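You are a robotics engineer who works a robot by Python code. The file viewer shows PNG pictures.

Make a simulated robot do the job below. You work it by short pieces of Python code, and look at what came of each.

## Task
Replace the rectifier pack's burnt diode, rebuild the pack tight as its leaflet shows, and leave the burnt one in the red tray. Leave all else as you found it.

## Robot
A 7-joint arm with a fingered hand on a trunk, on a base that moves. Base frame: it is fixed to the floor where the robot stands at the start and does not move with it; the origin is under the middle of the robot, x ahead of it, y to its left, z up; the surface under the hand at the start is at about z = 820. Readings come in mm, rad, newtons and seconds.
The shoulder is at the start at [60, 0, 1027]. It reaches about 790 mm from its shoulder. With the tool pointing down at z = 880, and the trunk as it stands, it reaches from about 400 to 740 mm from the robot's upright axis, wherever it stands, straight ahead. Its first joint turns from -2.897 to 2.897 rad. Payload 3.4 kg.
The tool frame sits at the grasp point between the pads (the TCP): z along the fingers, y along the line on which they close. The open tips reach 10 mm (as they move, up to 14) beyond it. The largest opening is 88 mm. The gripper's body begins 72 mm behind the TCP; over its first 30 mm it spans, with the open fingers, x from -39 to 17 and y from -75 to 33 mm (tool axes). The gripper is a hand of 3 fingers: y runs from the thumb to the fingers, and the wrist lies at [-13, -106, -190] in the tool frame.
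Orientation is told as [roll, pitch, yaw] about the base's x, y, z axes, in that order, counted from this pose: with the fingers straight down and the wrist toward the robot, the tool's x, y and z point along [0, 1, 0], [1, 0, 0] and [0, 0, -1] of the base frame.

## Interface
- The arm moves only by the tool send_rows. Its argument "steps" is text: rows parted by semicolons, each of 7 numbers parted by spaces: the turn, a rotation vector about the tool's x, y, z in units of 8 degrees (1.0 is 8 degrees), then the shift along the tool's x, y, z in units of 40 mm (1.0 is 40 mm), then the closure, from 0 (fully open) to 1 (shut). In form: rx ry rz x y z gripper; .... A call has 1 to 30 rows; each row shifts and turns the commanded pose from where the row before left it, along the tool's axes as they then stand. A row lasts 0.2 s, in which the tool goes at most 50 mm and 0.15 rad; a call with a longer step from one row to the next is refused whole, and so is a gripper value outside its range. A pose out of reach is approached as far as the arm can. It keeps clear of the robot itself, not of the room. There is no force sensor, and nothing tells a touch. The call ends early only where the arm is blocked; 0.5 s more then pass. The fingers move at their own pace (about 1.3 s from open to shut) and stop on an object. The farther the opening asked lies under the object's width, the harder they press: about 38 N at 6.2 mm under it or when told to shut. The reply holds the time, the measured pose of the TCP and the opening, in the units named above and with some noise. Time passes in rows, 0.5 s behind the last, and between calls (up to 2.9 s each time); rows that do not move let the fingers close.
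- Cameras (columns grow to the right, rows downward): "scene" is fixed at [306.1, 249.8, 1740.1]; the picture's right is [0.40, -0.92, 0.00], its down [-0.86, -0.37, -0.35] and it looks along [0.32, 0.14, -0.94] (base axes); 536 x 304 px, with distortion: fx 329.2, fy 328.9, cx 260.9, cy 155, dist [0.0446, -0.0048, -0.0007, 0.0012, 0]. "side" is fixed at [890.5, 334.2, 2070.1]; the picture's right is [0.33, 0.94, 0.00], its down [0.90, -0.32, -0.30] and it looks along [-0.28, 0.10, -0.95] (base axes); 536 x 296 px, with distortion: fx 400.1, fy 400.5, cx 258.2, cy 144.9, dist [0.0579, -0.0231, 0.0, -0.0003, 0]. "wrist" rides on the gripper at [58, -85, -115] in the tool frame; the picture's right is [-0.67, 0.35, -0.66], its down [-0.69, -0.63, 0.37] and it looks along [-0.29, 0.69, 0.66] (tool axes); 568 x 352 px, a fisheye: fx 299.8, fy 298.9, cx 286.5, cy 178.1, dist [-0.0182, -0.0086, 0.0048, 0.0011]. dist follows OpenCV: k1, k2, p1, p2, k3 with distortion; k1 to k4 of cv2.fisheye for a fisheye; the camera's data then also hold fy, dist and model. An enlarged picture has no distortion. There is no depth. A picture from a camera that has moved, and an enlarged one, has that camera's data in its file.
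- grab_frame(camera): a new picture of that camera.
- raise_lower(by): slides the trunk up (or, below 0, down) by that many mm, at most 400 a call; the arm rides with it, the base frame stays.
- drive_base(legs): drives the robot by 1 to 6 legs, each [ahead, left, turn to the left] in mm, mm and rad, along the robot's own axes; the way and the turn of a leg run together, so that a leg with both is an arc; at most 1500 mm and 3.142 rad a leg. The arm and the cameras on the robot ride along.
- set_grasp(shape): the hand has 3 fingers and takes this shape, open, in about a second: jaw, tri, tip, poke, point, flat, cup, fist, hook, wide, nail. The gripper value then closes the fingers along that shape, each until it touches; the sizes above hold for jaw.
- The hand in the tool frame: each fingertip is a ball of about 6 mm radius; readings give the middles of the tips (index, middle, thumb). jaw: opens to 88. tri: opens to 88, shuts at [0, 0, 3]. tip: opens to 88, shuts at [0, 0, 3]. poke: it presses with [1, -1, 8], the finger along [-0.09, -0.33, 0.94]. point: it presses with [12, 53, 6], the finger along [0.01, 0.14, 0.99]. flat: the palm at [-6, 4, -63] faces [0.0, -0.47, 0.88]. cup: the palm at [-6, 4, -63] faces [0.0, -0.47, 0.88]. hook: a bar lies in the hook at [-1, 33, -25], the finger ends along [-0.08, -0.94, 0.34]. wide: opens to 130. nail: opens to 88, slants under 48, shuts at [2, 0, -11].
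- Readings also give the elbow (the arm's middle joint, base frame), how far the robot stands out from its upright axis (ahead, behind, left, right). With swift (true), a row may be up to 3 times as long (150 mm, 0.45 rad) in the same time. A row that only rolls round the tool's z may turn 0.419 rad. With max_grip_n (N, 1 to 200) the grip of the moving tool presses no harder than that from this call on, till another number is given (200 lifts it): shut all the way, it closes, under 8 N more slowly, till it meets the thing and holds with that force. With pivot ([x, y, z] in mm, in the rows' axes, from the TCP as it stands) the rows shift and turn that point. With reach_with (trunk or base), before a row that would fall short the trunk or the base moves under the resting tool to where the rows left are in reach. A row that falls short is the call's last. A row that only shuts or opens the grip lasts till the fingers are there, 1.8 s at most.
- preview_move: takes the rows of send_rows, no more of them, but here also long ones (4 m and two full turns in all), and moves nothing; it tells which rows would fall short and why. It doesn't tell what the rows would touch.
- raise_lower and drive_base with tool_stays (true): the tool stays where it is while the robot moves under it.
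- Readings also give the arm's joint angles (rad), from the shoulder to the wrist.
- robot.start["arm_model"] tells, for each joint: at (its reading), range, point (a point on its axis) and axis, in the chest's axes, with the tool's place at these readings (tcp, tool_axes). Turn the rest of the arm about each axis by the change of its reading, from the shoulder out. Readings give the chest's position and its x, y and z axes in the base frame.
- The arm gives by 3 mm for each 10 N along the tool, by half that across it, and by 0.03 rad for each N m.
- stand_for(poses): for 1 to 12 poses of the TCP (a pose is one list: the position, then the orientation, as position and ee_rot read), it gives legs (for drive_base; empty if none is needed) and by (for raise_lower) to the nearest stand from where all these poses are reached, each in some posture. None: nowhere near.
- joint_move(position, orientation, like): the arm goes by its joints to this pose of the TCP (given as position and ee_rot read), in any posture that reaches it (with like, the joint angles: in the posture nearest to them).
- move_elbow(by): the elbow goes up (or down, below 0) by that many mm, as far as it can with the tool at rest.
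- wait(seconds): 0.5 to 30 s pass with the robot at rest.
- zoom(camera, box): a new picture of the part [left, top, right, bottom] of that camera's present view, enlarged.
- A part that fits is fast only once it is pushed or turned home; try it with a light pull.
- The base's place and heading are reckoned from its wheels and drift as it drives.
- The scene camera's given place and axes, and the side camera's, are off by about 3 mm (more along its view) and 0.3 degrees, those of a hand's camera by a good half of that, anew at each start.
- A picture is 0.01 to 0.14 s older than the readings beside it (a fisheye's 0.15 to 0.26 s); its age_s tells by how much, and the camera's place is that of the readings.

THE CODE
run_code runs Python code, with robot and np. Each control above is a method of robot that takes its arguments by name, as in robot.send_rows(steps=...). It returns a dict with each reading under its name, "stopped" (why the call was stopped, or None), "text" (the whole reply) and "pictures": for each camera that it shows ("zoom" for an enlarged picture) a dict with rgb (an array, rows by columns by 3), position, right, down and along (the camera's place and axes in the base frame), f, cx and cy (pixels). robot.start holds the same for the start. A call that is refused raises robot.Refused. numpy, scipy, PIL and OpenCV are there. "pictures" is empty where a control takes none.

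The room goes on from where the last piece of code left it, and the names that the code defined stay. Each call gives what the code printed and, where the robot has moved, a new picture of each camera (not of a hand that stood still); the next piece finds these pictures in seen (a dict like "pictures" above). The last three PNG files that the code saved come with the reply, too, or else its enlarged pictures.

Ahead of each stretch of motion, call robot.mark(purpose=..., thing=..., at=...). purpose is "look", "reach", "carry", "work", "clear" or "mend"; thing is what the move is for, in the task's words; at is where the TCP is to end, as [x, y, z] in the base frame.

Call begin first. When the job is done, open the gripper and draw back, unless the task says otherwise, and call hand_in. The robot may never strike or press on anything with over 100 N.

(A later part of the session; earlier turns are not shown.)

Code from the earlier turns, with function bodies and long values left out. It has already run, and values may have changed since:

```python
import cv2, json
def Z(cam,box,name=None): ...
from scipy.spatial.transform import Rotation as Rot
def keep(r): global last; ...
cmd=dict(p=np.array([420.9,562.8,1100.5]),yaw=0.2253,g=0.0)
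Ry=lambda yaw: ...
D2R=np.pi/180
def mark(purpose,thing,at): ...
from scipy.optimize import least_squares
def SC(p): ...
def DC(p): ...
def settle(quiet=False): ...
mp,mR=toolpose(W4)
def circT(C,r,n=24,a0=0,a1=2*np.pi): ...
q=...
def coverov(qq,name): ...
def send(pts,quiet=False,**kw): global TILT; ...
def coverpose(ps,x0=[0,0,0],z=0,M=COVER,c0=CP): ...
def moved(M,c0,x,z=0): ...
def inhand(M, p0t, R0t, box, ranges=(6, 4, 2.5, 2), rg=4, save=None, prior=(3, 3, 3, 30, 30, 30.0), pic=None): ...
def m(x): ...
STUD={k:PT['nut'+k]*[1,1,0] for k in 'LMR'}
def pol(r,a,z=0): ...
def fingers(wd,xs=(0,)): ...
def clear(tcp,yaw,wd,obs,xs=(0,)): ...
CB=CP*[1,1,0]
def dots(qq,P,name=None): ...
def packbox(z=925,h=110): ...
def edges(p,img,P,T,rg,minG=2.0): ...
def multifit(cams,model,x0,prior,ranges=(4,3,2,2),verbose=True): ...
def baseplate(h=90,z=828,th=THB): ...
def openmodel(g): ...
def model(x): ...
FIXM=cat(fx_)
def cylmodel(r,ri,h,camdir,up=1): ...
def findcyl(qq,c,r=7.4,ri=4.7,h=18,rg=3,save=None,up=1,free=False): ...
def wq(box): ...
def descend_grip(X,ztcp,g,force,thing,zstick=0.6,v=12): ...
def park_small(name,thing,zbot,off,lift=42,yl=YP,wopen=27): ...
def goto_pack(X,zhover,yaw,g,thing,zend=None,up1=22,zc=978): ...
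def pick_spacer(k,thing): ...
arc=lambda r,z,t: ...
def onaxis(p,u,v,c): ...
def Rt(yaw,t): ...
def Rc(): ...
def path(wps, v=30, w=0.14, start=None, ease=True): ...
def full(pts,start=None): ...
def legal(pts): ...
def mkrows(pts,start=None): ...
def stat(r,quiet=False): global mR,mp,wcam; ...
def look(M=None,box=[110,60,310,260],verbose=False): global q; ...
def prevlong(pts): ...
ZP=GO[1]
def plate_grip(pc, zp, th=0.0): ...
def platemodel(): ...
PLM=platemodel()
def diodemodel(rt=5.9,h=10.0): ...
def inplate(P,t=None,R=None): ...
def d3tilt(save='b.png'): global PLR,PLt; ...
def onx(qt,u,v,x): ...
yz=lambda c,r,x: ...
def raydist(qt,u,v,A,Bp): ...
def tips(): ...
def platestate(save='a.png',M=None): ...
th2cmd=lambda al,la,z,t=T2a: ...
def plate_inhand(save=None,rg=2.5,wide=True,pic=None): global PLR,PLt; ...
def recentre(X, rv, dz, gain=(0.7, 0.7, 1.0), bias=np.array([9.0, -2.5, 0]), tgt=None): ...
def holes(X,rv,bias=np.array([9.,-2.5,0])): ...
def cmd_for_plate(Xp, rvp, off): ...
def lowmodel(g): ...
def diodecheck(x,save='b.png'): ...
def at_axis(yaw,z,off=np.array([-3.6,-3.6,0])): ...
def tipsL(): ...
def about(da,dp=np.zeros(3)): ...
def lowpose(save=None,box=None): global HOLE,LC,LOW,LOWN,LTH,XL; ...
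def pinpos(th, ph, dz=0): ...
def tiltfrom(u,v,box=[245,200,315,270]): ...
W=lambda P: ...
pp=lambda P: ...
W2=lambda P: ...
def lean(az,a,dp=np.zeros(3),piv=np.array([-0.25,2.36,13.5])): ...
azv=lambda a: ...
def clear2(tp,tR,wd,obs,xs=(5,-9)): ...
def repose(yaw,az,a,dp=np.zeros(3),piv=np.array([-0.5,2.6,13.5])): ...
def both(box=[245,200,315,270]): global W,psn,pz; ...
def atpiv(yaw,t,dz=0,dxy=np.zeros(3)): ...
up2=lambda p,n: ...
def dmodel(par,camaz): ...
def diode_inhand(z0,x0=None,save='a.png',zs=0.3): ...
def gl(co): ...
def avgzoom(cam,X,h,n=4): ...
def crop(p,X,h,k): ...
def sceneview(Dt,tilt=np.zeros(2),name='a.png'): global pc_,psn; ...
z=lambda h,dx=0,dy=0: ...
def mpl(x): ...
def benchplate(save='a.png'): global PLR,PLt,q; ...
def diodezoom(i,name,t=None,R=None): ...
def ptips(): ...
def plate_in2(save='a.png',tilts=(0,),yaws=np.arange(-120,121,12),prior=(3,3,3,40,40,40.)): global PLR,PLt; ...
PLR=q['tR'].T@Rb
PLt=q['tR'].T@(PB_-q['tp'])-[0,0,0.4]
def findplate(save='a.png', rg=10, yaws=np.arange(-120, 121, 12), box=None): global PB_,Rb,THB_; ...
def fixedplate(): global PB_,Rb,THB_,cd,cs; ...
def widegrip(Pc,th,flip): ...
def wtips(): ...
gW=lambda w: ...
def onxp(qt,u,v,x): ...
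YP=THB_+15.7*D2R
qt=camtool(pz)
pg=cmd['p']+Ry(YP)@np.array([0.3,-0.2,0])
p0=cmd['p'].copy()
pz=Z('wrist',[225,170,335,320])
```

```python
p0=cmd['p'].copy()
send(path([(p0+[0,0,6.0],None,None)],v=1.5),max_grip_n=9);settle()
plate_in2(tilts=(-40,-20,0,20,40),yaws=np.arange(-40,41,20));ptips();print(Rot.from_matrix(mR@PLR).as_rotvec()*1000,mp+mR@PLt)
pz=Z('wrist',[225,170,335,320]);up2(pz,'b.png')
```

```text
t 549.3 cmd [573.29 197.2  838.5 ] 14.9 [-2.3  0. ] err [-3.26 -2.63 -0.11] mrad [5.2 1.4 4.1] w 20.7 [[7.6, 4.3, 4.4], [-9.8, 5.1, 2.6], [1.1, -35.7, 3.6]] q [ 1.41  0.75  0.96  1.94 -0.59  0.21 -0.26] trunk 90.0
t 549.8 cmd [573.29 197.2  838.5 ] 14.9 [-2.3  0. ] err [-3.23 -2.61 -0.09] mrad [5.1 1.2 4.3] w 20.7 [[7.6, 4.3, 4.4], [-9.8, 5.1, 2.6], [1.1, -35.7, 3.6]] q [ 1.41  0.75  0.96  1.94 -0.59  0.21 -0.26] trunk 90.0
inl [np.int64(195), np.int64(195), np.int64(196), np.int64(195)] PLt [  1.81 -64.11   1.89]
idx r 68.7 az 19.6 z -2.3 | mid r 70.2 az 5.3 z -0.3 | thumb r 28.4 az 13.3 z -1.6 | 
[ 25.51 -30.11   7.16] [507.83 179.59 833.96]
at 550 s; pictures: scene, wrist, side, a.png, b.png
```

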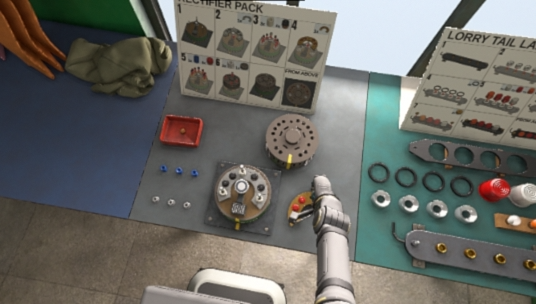

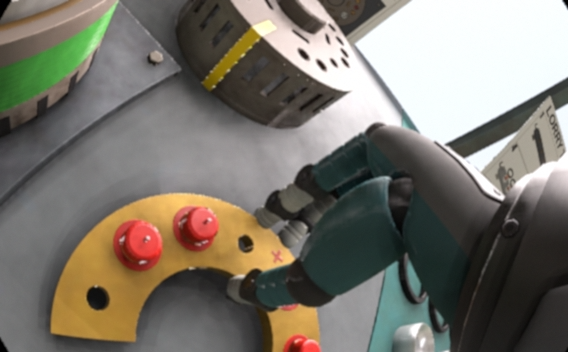

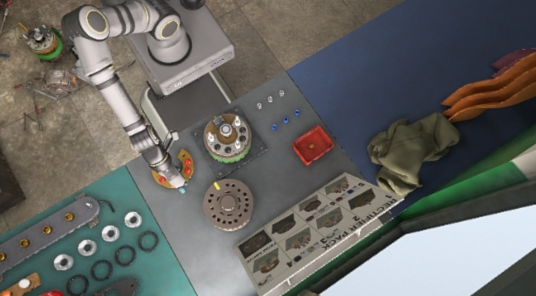

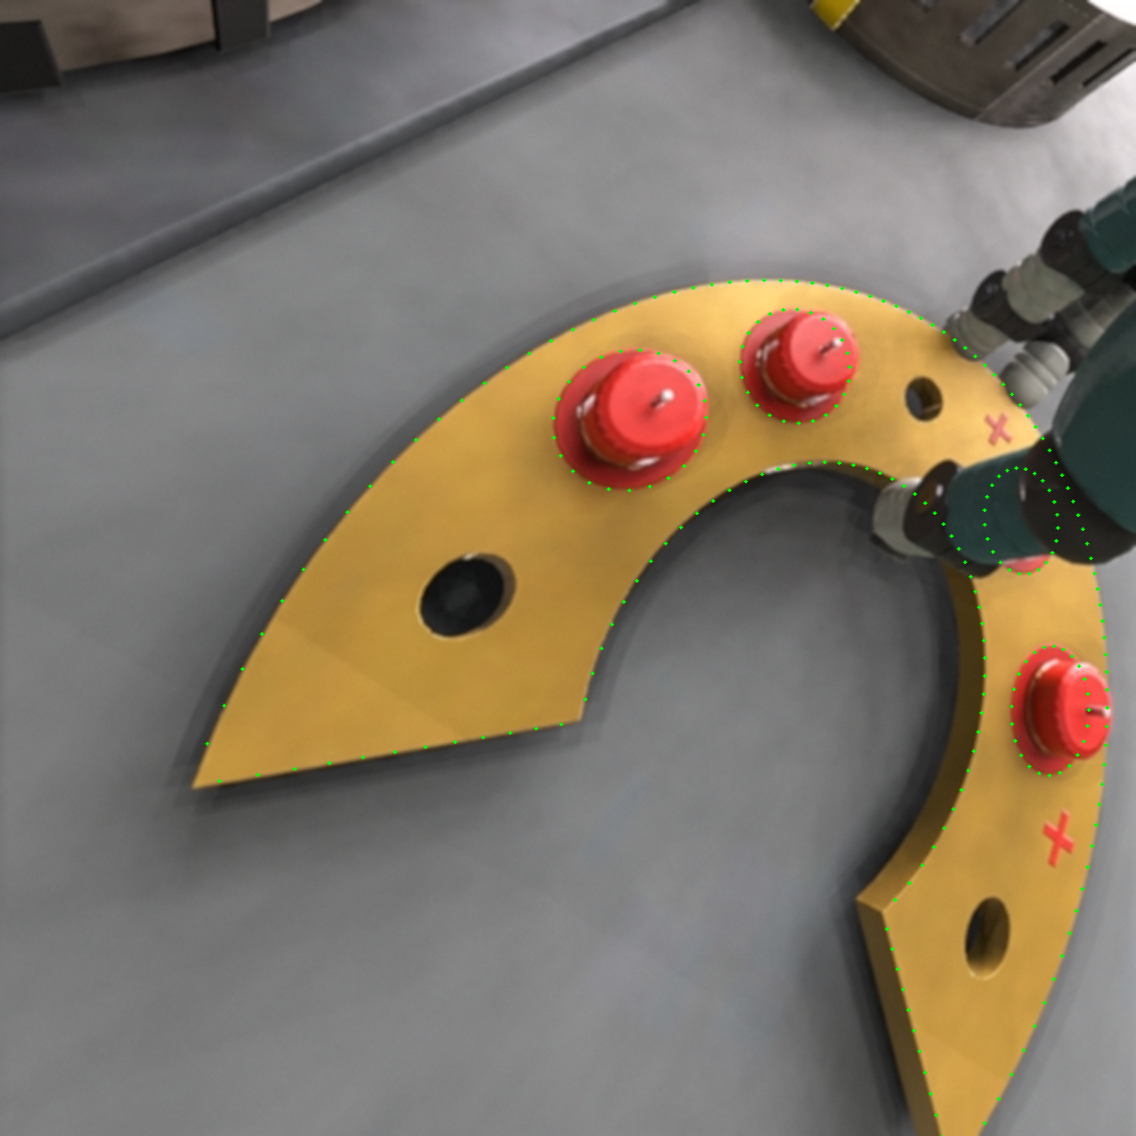

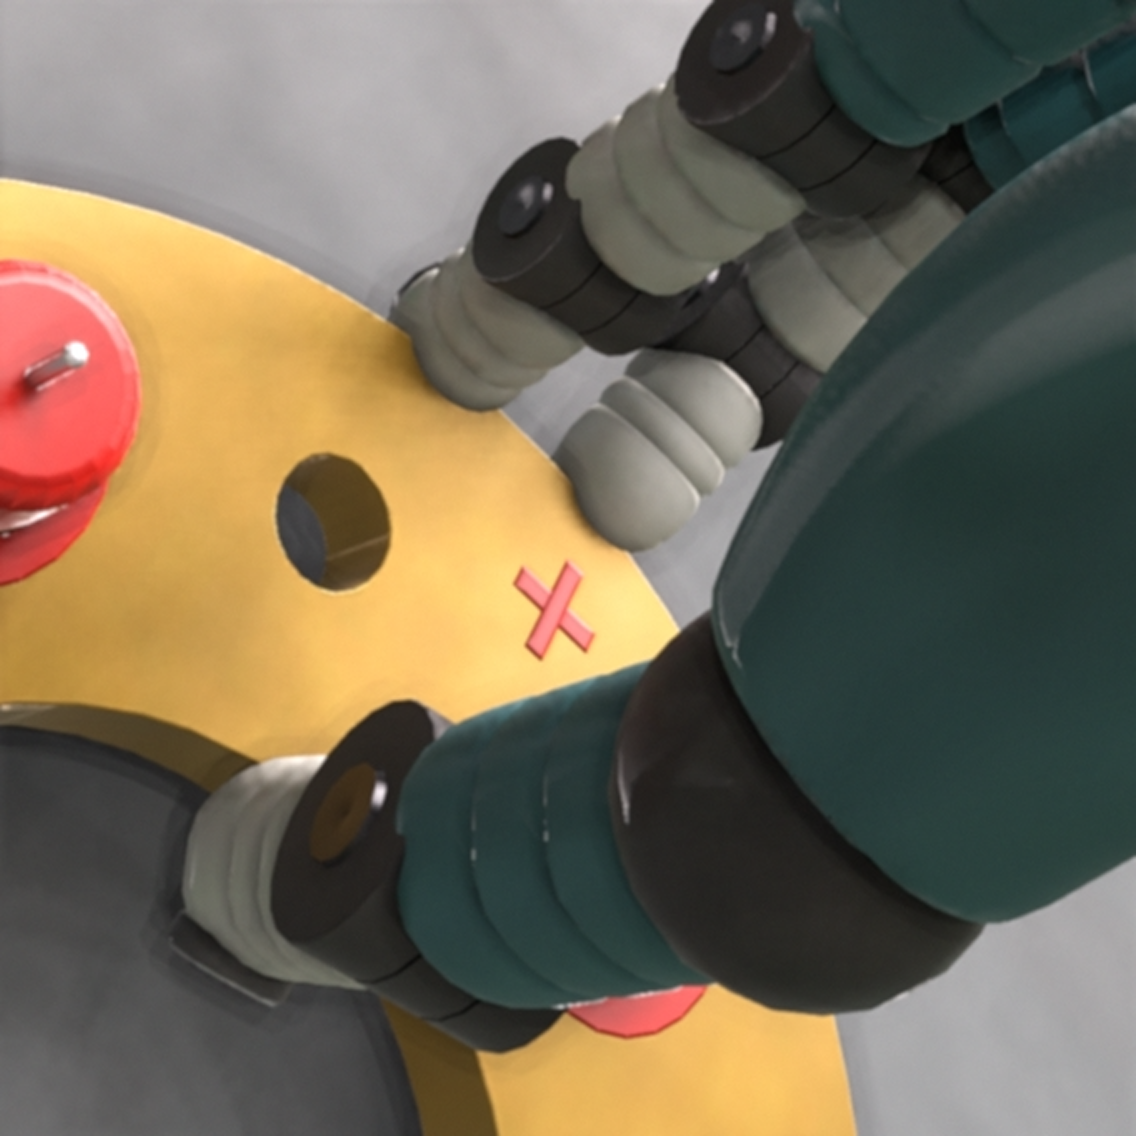

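```python
A0_=(PLt.copy(),PLR.copy());im0=Z('wrist',[225,170,335,320])['rgb']
r=keep(robot.wait(seconds=2.0));stat(r)
plate_in2(tilts=(-20,0,20),yaws=np.arange(-20,21,20));ptips();print(Rot.from_matrix(mR@PLR).as_rotvec()*1000,mp+mR@PLt, 'd',PLt-A0_[0],Rot.from_matrix(PLR@A0_[1].T).as_rotvec()*1000)
im1=Z('wrist',[225,170,335,320])['rgb']
g0=cv2.cvtColor(im0,cv2.COLOR_RGB2GRAY).astype(np.float32);g1=cv2.cvtColor(im1,cv2.COLOR_RGB2GRAY).astype(np.float32)
def shift(a,b,box):
    x0,y0_,x1,y1=box;w=np.eye(2,3,dtype=np.float32)
    cc,w=cv2.findTransformECC(a[y0_:y1,x0:x1],b[y0_:y1,x0:x1],w,cv2.MOTION_TRANSLATION,(3,100,1e-6),None,3);return w[:,2].round(2)
for nm,bx in dict(hole=(120,210,215,310),plus=(245,270,310,340),thumb=(130,345,230,470),index=(190,60,300,215)).items(): print(nm,shift(g0,g1,bx))
```

```text
t 551.8 cmd [573.29 197.2  838.5 ] 14.9 [-2.3  0. ] err [-3.24 -2.61 -0.1 ] mrad [5.1 1.3 4.4] w 20.7 [[7.6, 4.3, 4.4], [-9.8, 5.1, 2.6], [1.1, -35.7, 3.6]] q [ 1.41  0.75  0.96  1.94 -0.59  0.21 -0.26] trunk 90.0
inl [np.int64(194), np.int64(191), np.int64(193), np.int64(191)] PLt [  1.81 -64.12   1.87]
idx r 68.7 az 19.6 z -2.3 | mid r 70.2 az 5.2 z -0.3 | thumb r 28.4 az 13.3 z -1.6 | 
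[ 25.77 -29.74   7.39] [507.81 179.59 833.97] d [ 0.   -0.01 -0.01] [ 0.17  0.36 -0.2 ]
hole [-0.    0.01]
plus [-0.03  0.01]
thumb [ 0.01 -0.01]
index [-0.  0.]
at 552 s; pictures: scene, wrist, side, a.png
```

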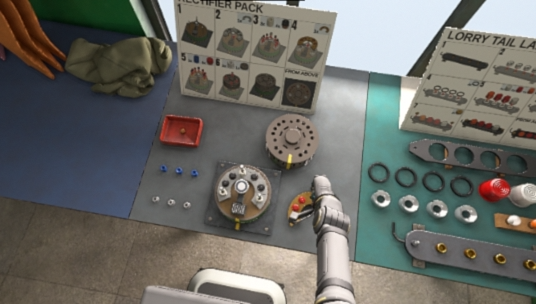

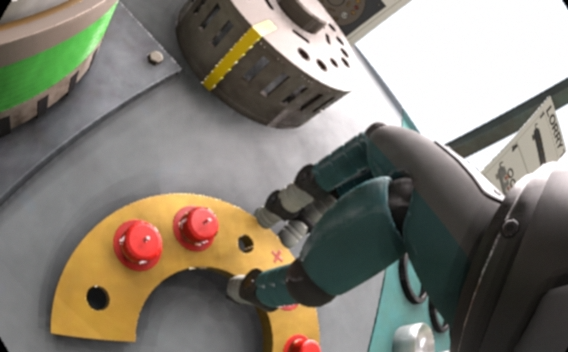

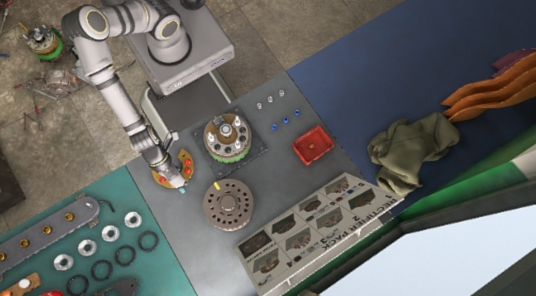

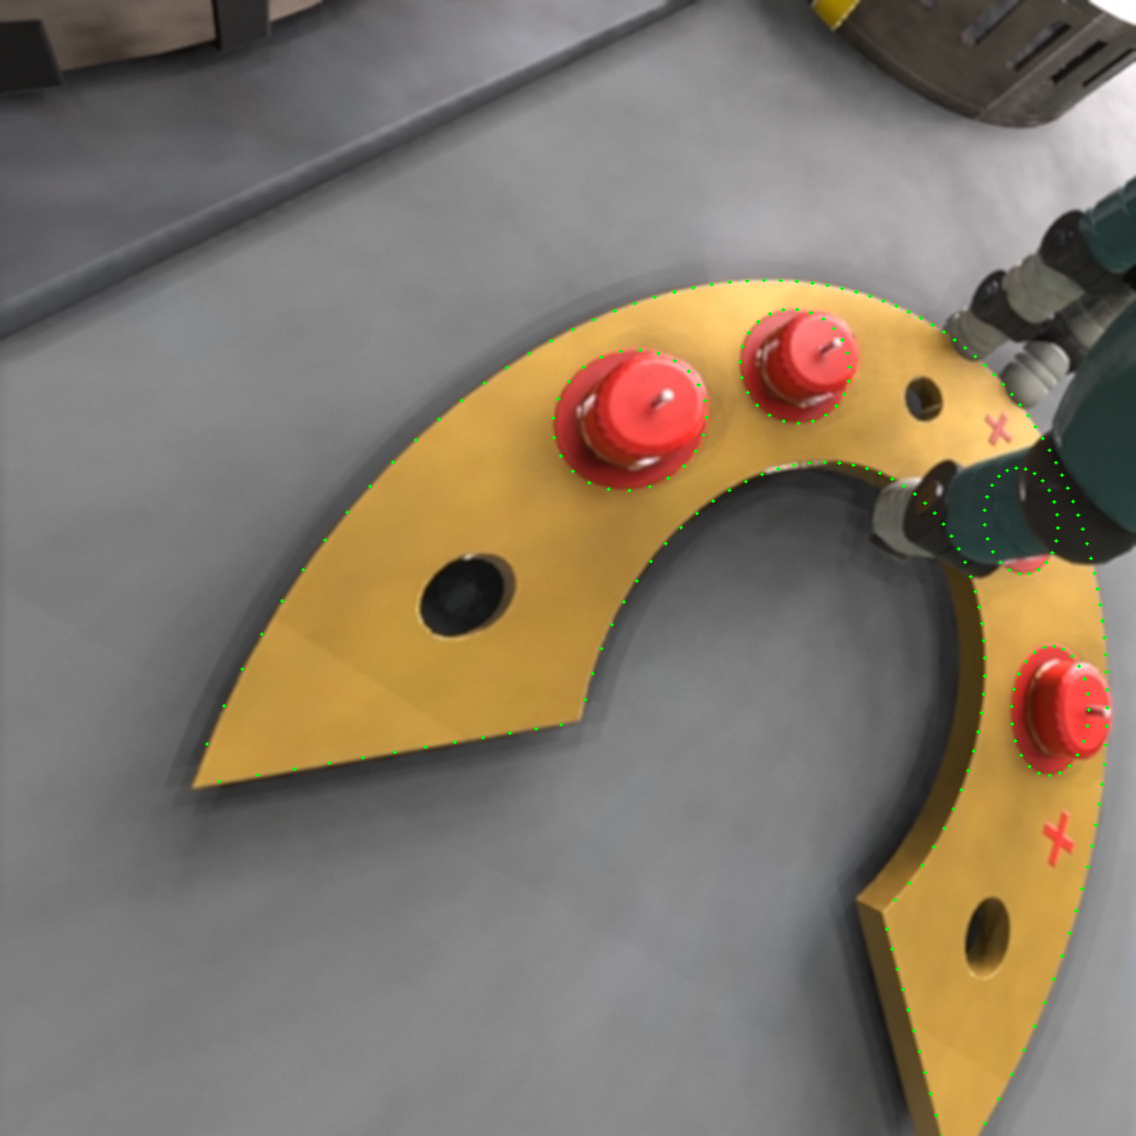

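```python
from scipy.interpolate import CubicSpline,PchipInterpolator
def smooth(wps,n,ramp=0.3,start=None):
    # wps: (p,yaw,g,t) full waypoints; smooth curve, eased speed, n rows
    c=start or cmd;P=[np.r_[c['p'],c['yaw'],c['g'],c['t']]]
    for p,y,g,t in wps:
        a=P[-1];P.append(np.r_[p,a[3] if y is None else y,a[4] if g is None else g,a[5:7] if t is None else t])
    P=np.array(P);d=np.r_[0,np.cumsum(np.maximum(np.linalg.norm(np.diff(P[:,:3],axis=0),axis=1),200*np.abs(np.diff(P[:,3]))))]
    f=PchipInterpolator(d,P);ss=np.linspace(0,d[-1],400);X=f(ss)
    al=np.r_[0,np.cumsum(np.maximum(np.linalg.norm(np.diff(X[:,:3],axis=0),axis=1),200*np.abs(np.diff(X[:,3]))))]
    u=(np.arange(n)+0.5)/n;v=np.sin(np.clip(np.minimum(u,1-u)/ramp,0,1)*np.pi/2)**1.3;s=np.cumsum(v)/v.sum()*al[-1]
    return [(x[:3],x[3],float(np.clip(x[4],0,1)),x[5:7]) for x in f(np.interp(s,al,ss))]
offP=np.array([-2.8,-3.4,0.8])
ph,yh,th_=cmd_for_plate(CB+[0,0,ZP+48],[9-2,-2.5-2,0],offP);print(ph,yh/D2R,th_)
p0=cmd['p'].copy()
pts=smooth([(p0+[0,6,45],None,None,(cmd['t']+th_)/2),(p0+[-3,26,100],yh,None,th_),(np.array([563,262,ph[2]+3]),None,None,None),(np.array([553,340,ph[2]+5]),None,None,None),(ph,None,None,None)],28)
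print(np.round([np.linalg.norm(a[0]-b[0]) for a,b in zip(pts[1:],pts)],1),prevlong(pts))
mark('carry','upper plate',ph-[0,0,48])
send(pts,max_grip_n=9);settle()
plate_in2(tilts=(-20,0,20),yaws=np.arange(-40,41,20));ptips()
def pstate():
    look(M=FIXM,box=packbox());X=q['tp']+q['tR']@PLt;rv=Rot.from_matrix(q['tR']@PLR).as_rotvec()*1000
    print('plate',X-(CB+[0,0,ZP]),'mrad',rv);holes(X,rv);return X,rv
Xq,rvq=pstate();dots(q,FIXM[0],'b.png')
```

```text
[548.55 391.57 966.23] 14.76839158319591 [-0.01 -0.01]
[ 2.6  4.8  7.1  9.3 11.1 12.5 13.4 13.6 13.6 13.6 13.6 13.6 13.6 13.5
 13.6 13.6 13.6 13.6 13.6 13.4 12.5 11.1  9.3  7.1  4.8  2.6  0.6] every row is in reach
t 557.7 cmd [548.55 391.57 966.23] 14.8 [-0.6 -0.4] err [-2.96 -1.86  1.1 ] mrad [-1.7 -2.7  3.8] w 20.7 [[7.6, 4.3, 4.4], [-9.8, 5.1, 2.6], [1.1, -35.7, 3.6]] q [ 1.22  0.22  1.25  2.03 -0.41  0.41  0.24] trunk 90.0
t 558.2 cmd [548.55 391.57 966.23] 14.8 [-0.6 -0.4] err [-2.99 -1.87  1.17] mrad [-1.7 -2.4  3.7] w 20.7 [[7.6, 4.3, 4.4], [-9.8, 5.1, 2.6], [1.1, -35.7, 3.6]] q [ 1.22  0.22  1.25  2.03 -0.41  0.41  0.24] trunk 90.0
inl [np.int64(191), np.int64(193), np.int64(194), np.int64(191)] PLt [  2.03 -64.1    2.29]
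idx r 68.6 az 19.6 z -2.3 | mid r 70.2 az 5.2 z -0.4 | thumb r 28.4 az 13.0 z -1.4 | 
true-cmd [-3.75 -2.35  1.31] mrad [-1.1  2.8  4.4] n 113
plate [-0.92  0.98 48.29] mrad [ 3.21 -9.24  2.04]
L hole-stud [-0.98  0.91] rise 47.9
M hole-stud [-0.93  1.05] rise 48.5
R hole-stud [-0.79  0.95] rise 48.6
at 558 s; pictures: scene, wrist, side, a.png, b.png
```

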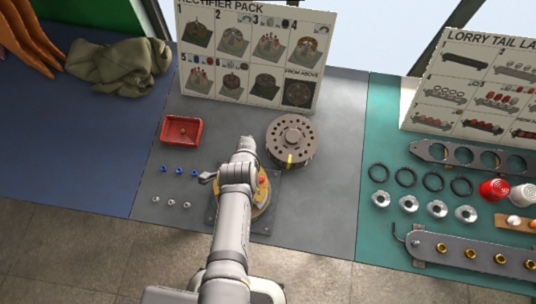

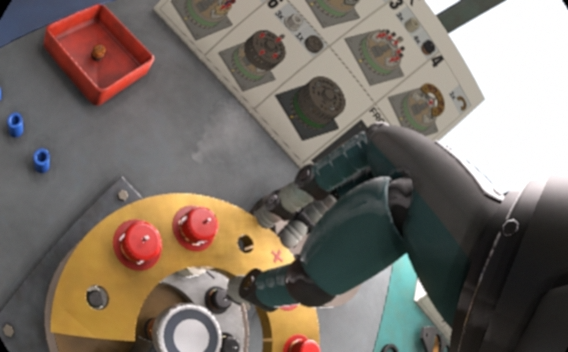

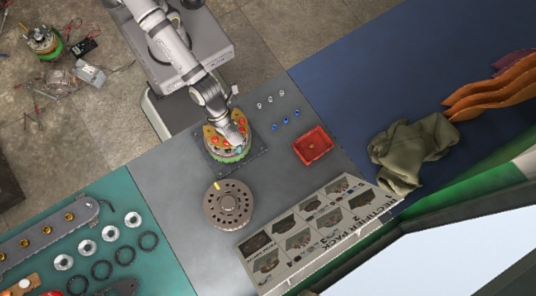

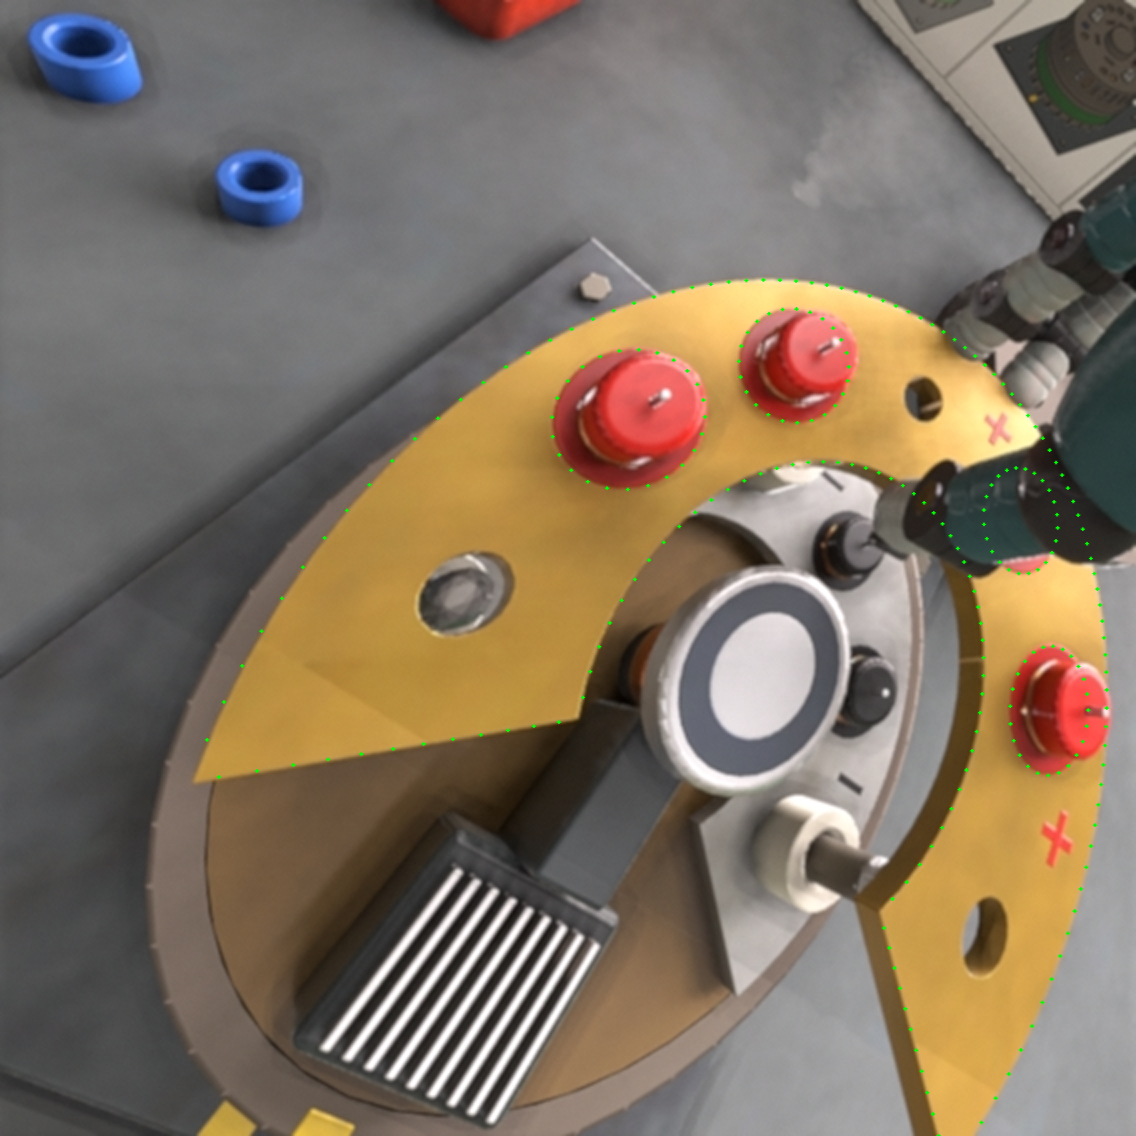

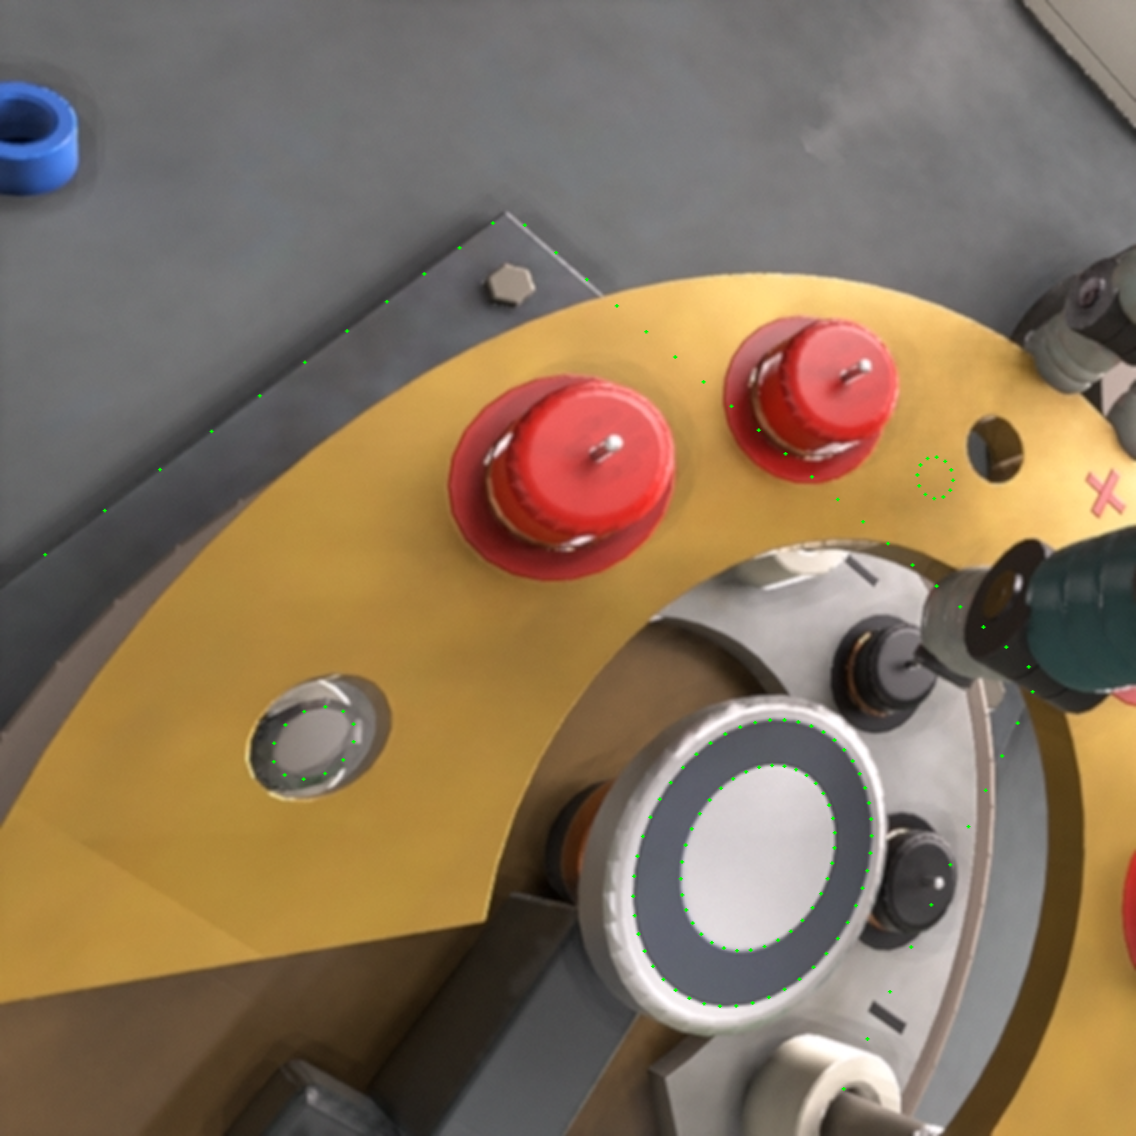

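```python
def pfixed(X,rv,save='c.png'):
    cs=SC(avgzoom('scene',X,24));cd=DC(avgzoom('side',X,24))
    def m(x):
        R=Rot.from_rotvec(x[3:]/1000).as_matrix();mm=(PLM[0]@R.T+x[:3],PLM[1]@R.T);return [mm,mm]
    x=multifit([cs,cd],m,np.r_[X,rv-[9,-2.5,0]],np.array([2,2,1,10,10,20.]),ranges=(4,3,2,2),verbose=False)
    print('fixed',x[:3]-(CB+[0,0,ZP]),x[3:]);holes(x[:3],x[3:],bias=np.zeros(3))
    R=Rot.from_rotvec(x[3:]/1000).as_matrix()
    Hs=np.vstack([circT((STUD[k]-CB)*[1,1,0],4.8,12)[0] for k in 'LMR'])@R.T+x[:3]
    dots(cd,np.vstack([m(x)[0][0],Hs]),save);return x
xf=pfixed(Xq,rvq)
```

```text
fixed [-0.96  0.89 48.22] [ -6.43 -18.46  -2.16]
L hole-stud [-0.79  0.92] rise 47.5
M hole-stud [-0.85  0.77] rise 48.9
R hole-stud [-1.    0.87] rise 48.5
at 558 s; pictures: c.png
```

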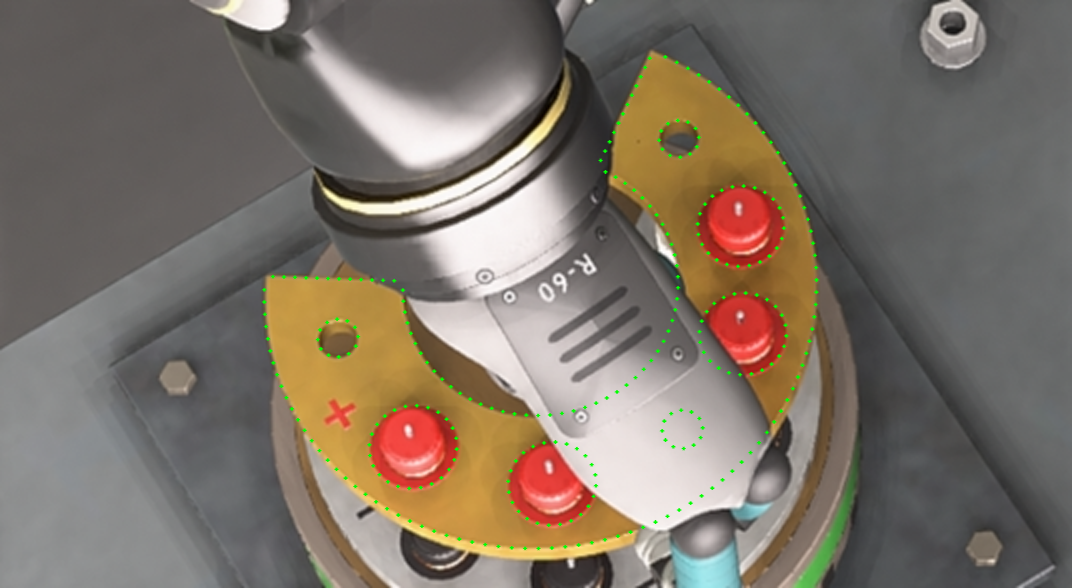

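```python
rvm=(rvq+xf[3:]+[9,-2.5,0])/2
p1,y1,t1=recentre(Xq,rvm,-7.3,gain=(1,1,0.5));print(p1-cmd['p'],y1/D2R,t1)
send(path([(p1+[0,0,2],y1,None,None,t1),(p1,None,None)],v=2.0),max_grip_n=9);settle()
plate_in2(tilts=(0,),yaws=(0,));Xq,rvq=pstate();xf=pfixed(Xq,rvq)
```

```text
[ 0.95 -1.   -8.  ] 14.76921151329584 [-0.  0.]
t 559.7 cmd [549.5  390.57 958.23] 14.8 [-0.   0.2] err [-2.6  -2.    1.13] mrad [-3.5 -4.9  3.5] w 20.1 [[3.6, 5.5, 3.9], [-10.2, 4.1, 3.1], [-0.1, -35.7, 2.8]] q [ 1.18  0.24  1.21  2.03 -0.44  0.4   0.26] trunk 90.0
t 560.2 cmd [549.5  390.57 958.23] 14.8 [-0.   0.2] err [-2.51 -1.89  1.12] mrad [-3.2 -5.   3.2] w 20.1 [[3.6, 5.5, 3.9], [-10.3, 5.7, 2.8], [-0.7, -36.4, 1.1]] q [ 1.18  0.24  1.21  2.03 -0.44  0.4   0.26] trunk 90.0
inl [np.int64(195)] PLt [  3.56 -63.59   2.1 ]
true-cmd [-4.17 -2.36  1.43] mrad [-0.9 -3.6  3.1] n 103
plate [-0.33  1.7  40.9 ] mrad [-31.41 -16.47 -61.81]
L hole-stud [2.45 2.94] rise 38.8
M hole-stud [ 0.89 -1.33] rise 40.8
R hole-stud [-3.35  1.88] rise 42.8
fixed [-0.28  1.23 40.74] [-42.61 -21.   -57.11]
L hole-stud [2.33 2.36] rise 38.4
M hole-stud [ 0.88 -1.58] rise 40.9
R hole-stud [-3.05  1.38] rise 42.7
at 560 s; pictures: scene, wrist, side, a.png, c.png
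```

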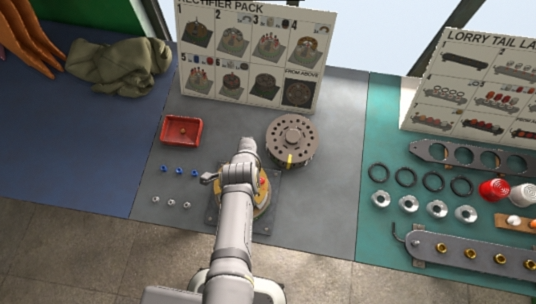

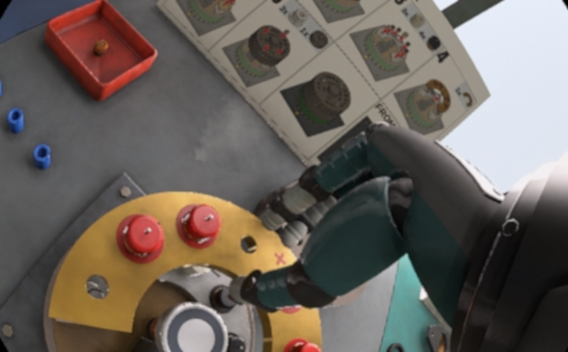

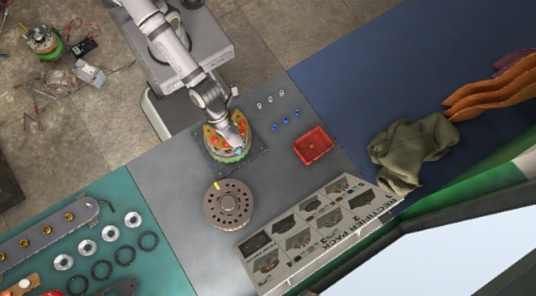

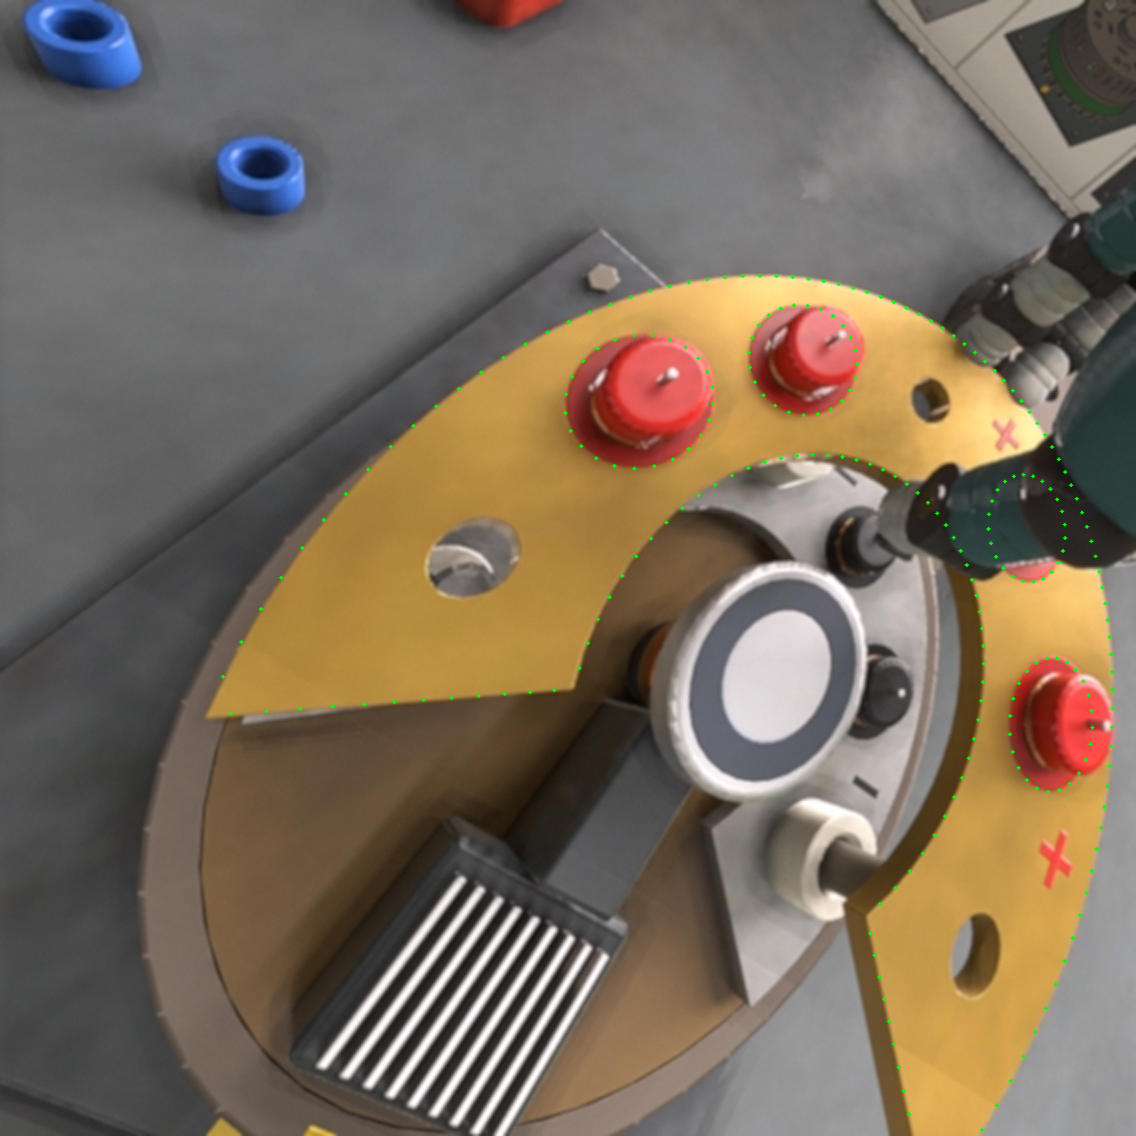

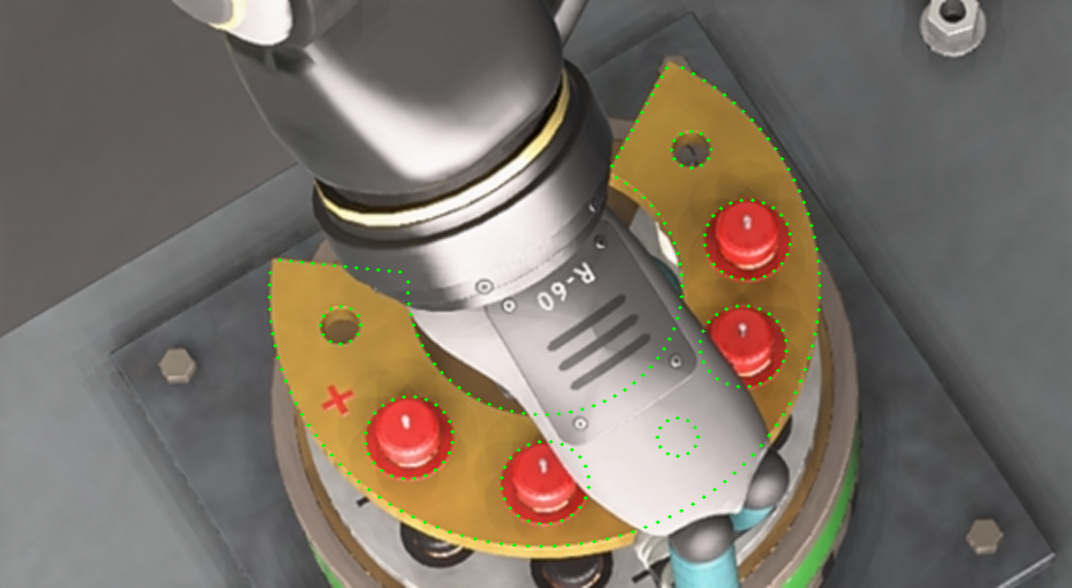

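```python
def align(X,rv,dz,gain=(0,0,1),bias=np.array([9.,-2.5,0])):
    # centre the holes' lower mouths on the studs
    w=-(rv-bias)/1000*np.array(gain);dR=Rot.from_rotvec(w).as_matrix();R=Rot.from_rotvec((rv-bias)/1000).as_matrix()
    Xm=X+R@[0,0,-6.];want=np.r_[CB[:2],Xm[2]+dz]
    tp=want+dR@(q['tp']-Xm);Rn=dR@Rc()
    so=least_squares(lambda x:Rot.from_matrix(Rt(x[0],x[1:]).T@Rn).as_rotvec(),[cmd['yaw'],*cmd['t']])
    return tp-(q['tp']-cmd['p']),so.x[0],so.x[1:]
Xm_=(Xq+xf[:3])/2;rvm=(rvq+xf[3:]+[9,-2.5,0])/2
p1,y1,t1=align(Xm_,rvm,4.0);print(p1-cmd['p'],y1/D2R,t1)
mark('mend','upper plate',p1)
send(path([(cmd['p']+[0,0,3.5],None,None,1.5),(p1,y1,None,1.5,t1)],w=0.02),max_grip_n=9);settle()
plate_in2(tilts=(-20,0,20),yaws=np.arange(-60,81,20));Xq,rvq=pstate();xf=pfixed(Xq,rvq);ptips()
```

```text
[-0.7   2.46  4.  ] 18.17612660777775 [-0.  0.]
t 561.9 cmd [548.8  393.04 962.23] 18.2 [-0.   0.2] err [-2.41 -2.69  0.62] mrad [ 3.2 -2.7 -2.8] w 19.3 [[3.6, 5.5, 3.9], [-9.4, 5.3, 2.3], [-1.3, -35.0, 2.0]] q [ 1.23  0.27  1.27  2.02 -0.41  0.42  0.18] trunk 90.0
t 562.4 cmd [548.8  393.04 962.23] 18.2 [-0.   0.2] err [-2.58 -2.34  0.4 ] mrad [ 4.1 -2.9 -2.3] w 19.4 [[3.6, 5.5, 3.9], [-9.4, 5.3, 2.3], [-1.3, -35.0, 2.0]] q [ 1.24  0.27  1.27  2.02 -0.41  0.41  0.17] trunk 90.0
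inl [np.int64(194), np.int64(200), np.int64(201), np.int64(194)] PLt [  1.73 -63.28   1.82]
true-cmd [-3.12 -2.44  0.75] mrad [4.3 0.2 0. ] n 110
plate [ 1.7  -1.05 44.64] mrad [-38.08  -7.95  24.22]
L hole-stud [ 0.7  -1.91] rise 42.5
M hole-stud [ 1.22 -0.16] rise 43.9
R hole-stud [ 2.92 -1.26] rise 47.0
fixed [ 1.55 -1.06 44.64] [-50.04 -15.93  22.86]
L hole-stud [ 0.65 -1.9 ] rise 42.1
M hole-stud [ 1.14 -0.22] rise 44.3
R hole-stud [ 2.73 -1.26] rise 47.1
idx r 68.8 az 18.4 z -1.6 | mid r 69.5 az 7.6 z -0.6 | thumb r 28.4 az 10.7 z -0.2 |
at 562 s; pictures: scene, wrist, side, a.png, c.png
```

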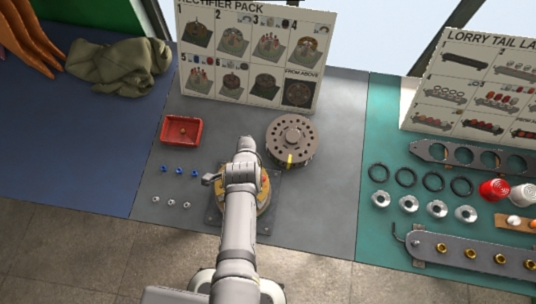

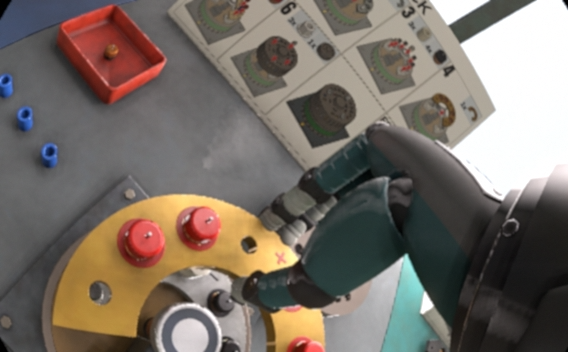

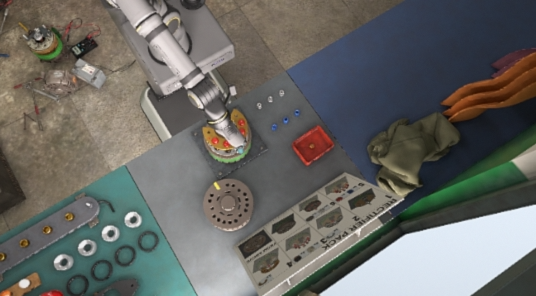

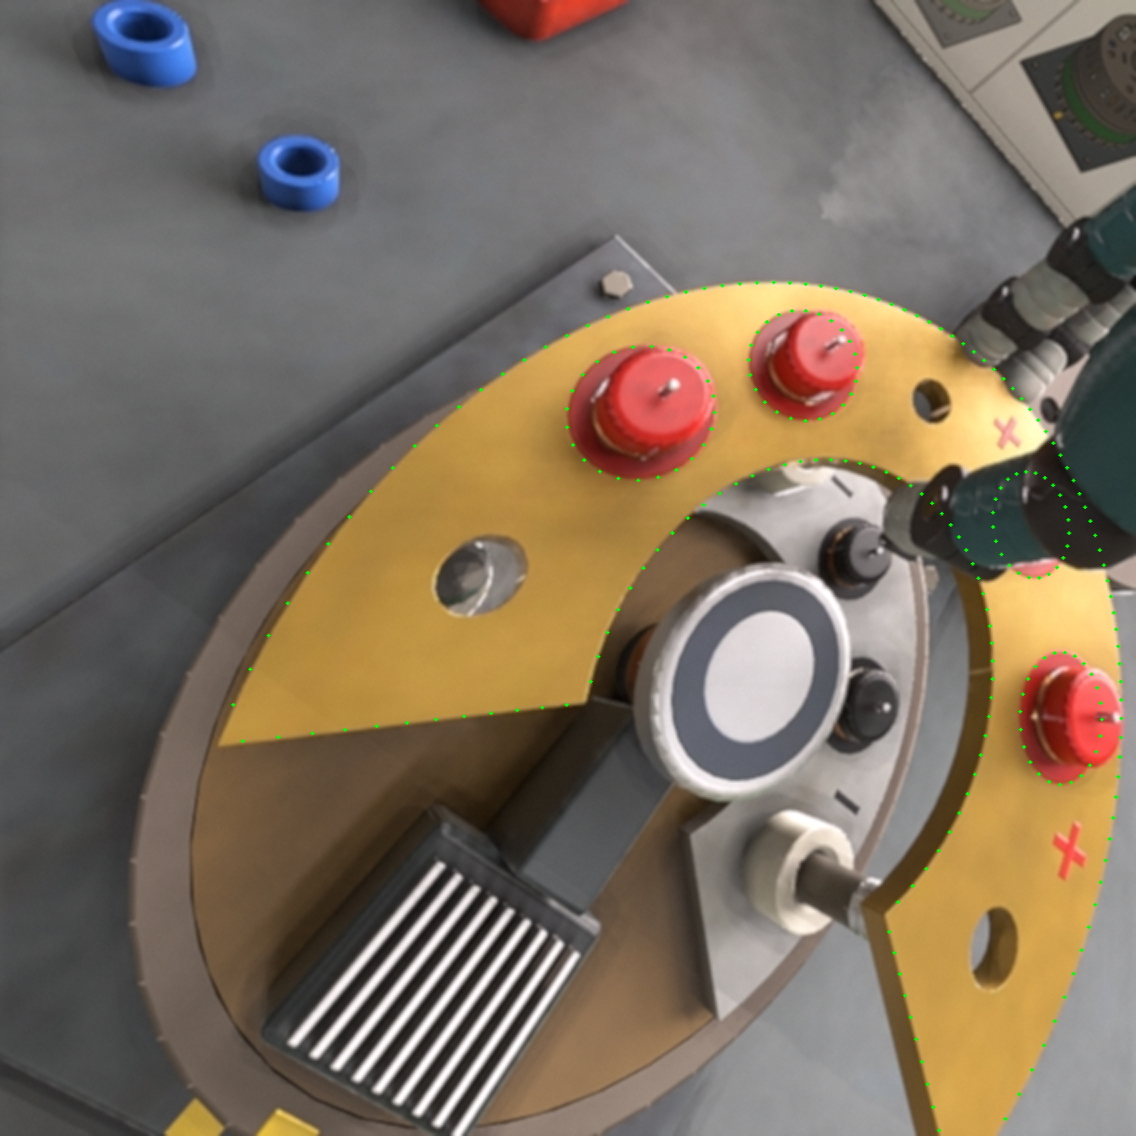

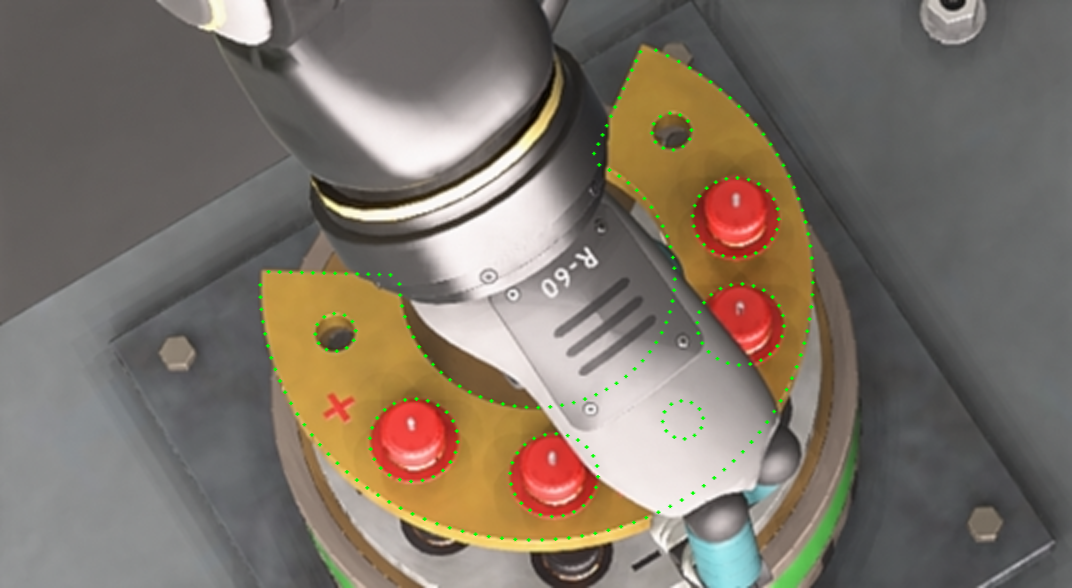

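```python
Xm_=(Xq+xf[:3])/2;rvm=(rvq+xf[3:]+[9,-2.5,0])/2
p1,y1,t1=align(Xm_,rvm,-2.6,gain=(0,0,0.9));print(p1-cmd['p'],y1/D2R,t1)
mark('carry','upper plate',p1-[0,0,42])
send(path([(p1+[0,0,1.5],y1,None,1.0,t1),(p1,None,None,1.0)],w=0.012),max_grip_n=9);settle()
plate_in2(tilts=(-20,0,20),yaws=np.arange(-60,81,20));Xq,rvq=pstate();xf=pfixed(Xq,rvq);ptips()
```

```text
[-1.32  0.06 -2.6 ] 16.962363215623206 [-0.  0.]
t 563.5 cmd [547.48 393.09 959.63] 17.0 [-0.   0.2] err [-2.72 -1.86  0.28] mrad [ 1.8 -1.   0.5] w 19.4 [[3.6, 5.5, 3.9], [-9.4, 5.3, 2.3], [-1.3, -35.0, 2.0]] q [ 1.21  0.26  1.25  2.03 -0.42  0.41  0.21] trunk 90.0
t 564.0 cmd [547.48 393.09 959.63] 17.0 [-0.   0.2] err [-2.73 -2.03  0.29] mrad [ 1.5 -1.   0.2] w 19.4 [[3.6, 5.5, 3.9], [-9.4, 5.3, 2.3], [-0.1, -34.9, 1.6]] q [ 1.21  0.26  1.25  2.03 -0.42  0.41  0.21] trunk 90.0
inl [np.int64(203), np.int64(204), np.int64(203), np.int64(204)] PLt [  1.76 -63.28   1.83]
true-cmd [-3.8  -1.87  0.71] mrad [1.6 2.4 1.5] n 112
plate [-0.65  0.79 42.17] mrad [-40.89  -5.43   4.62]
L hole-stud [-0.83  0.42] rise 40.0
M hole-stud [-0.73  0.78] rise 41.3
R hole-stud [-0.41  0.64] rise 44.6
fixed [-0.68  0.78 42.25] [-53.14 -11.8    1.06]
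L hole-stud [-0.66  0.48] rise 39.7
M hole-stud [-0.65  0.61] rise 41.7
R hole-stud [-0.59  0.64] rise 44.8
idx r 68.8 az 18.4 z -1.6 | mid r 69.5 az 7.6 z -0.6 | thumb r 28.4 az 13.0 z 0.3 |
at 564 s; pictures: scene, wrist, side, a.png, c.png
```

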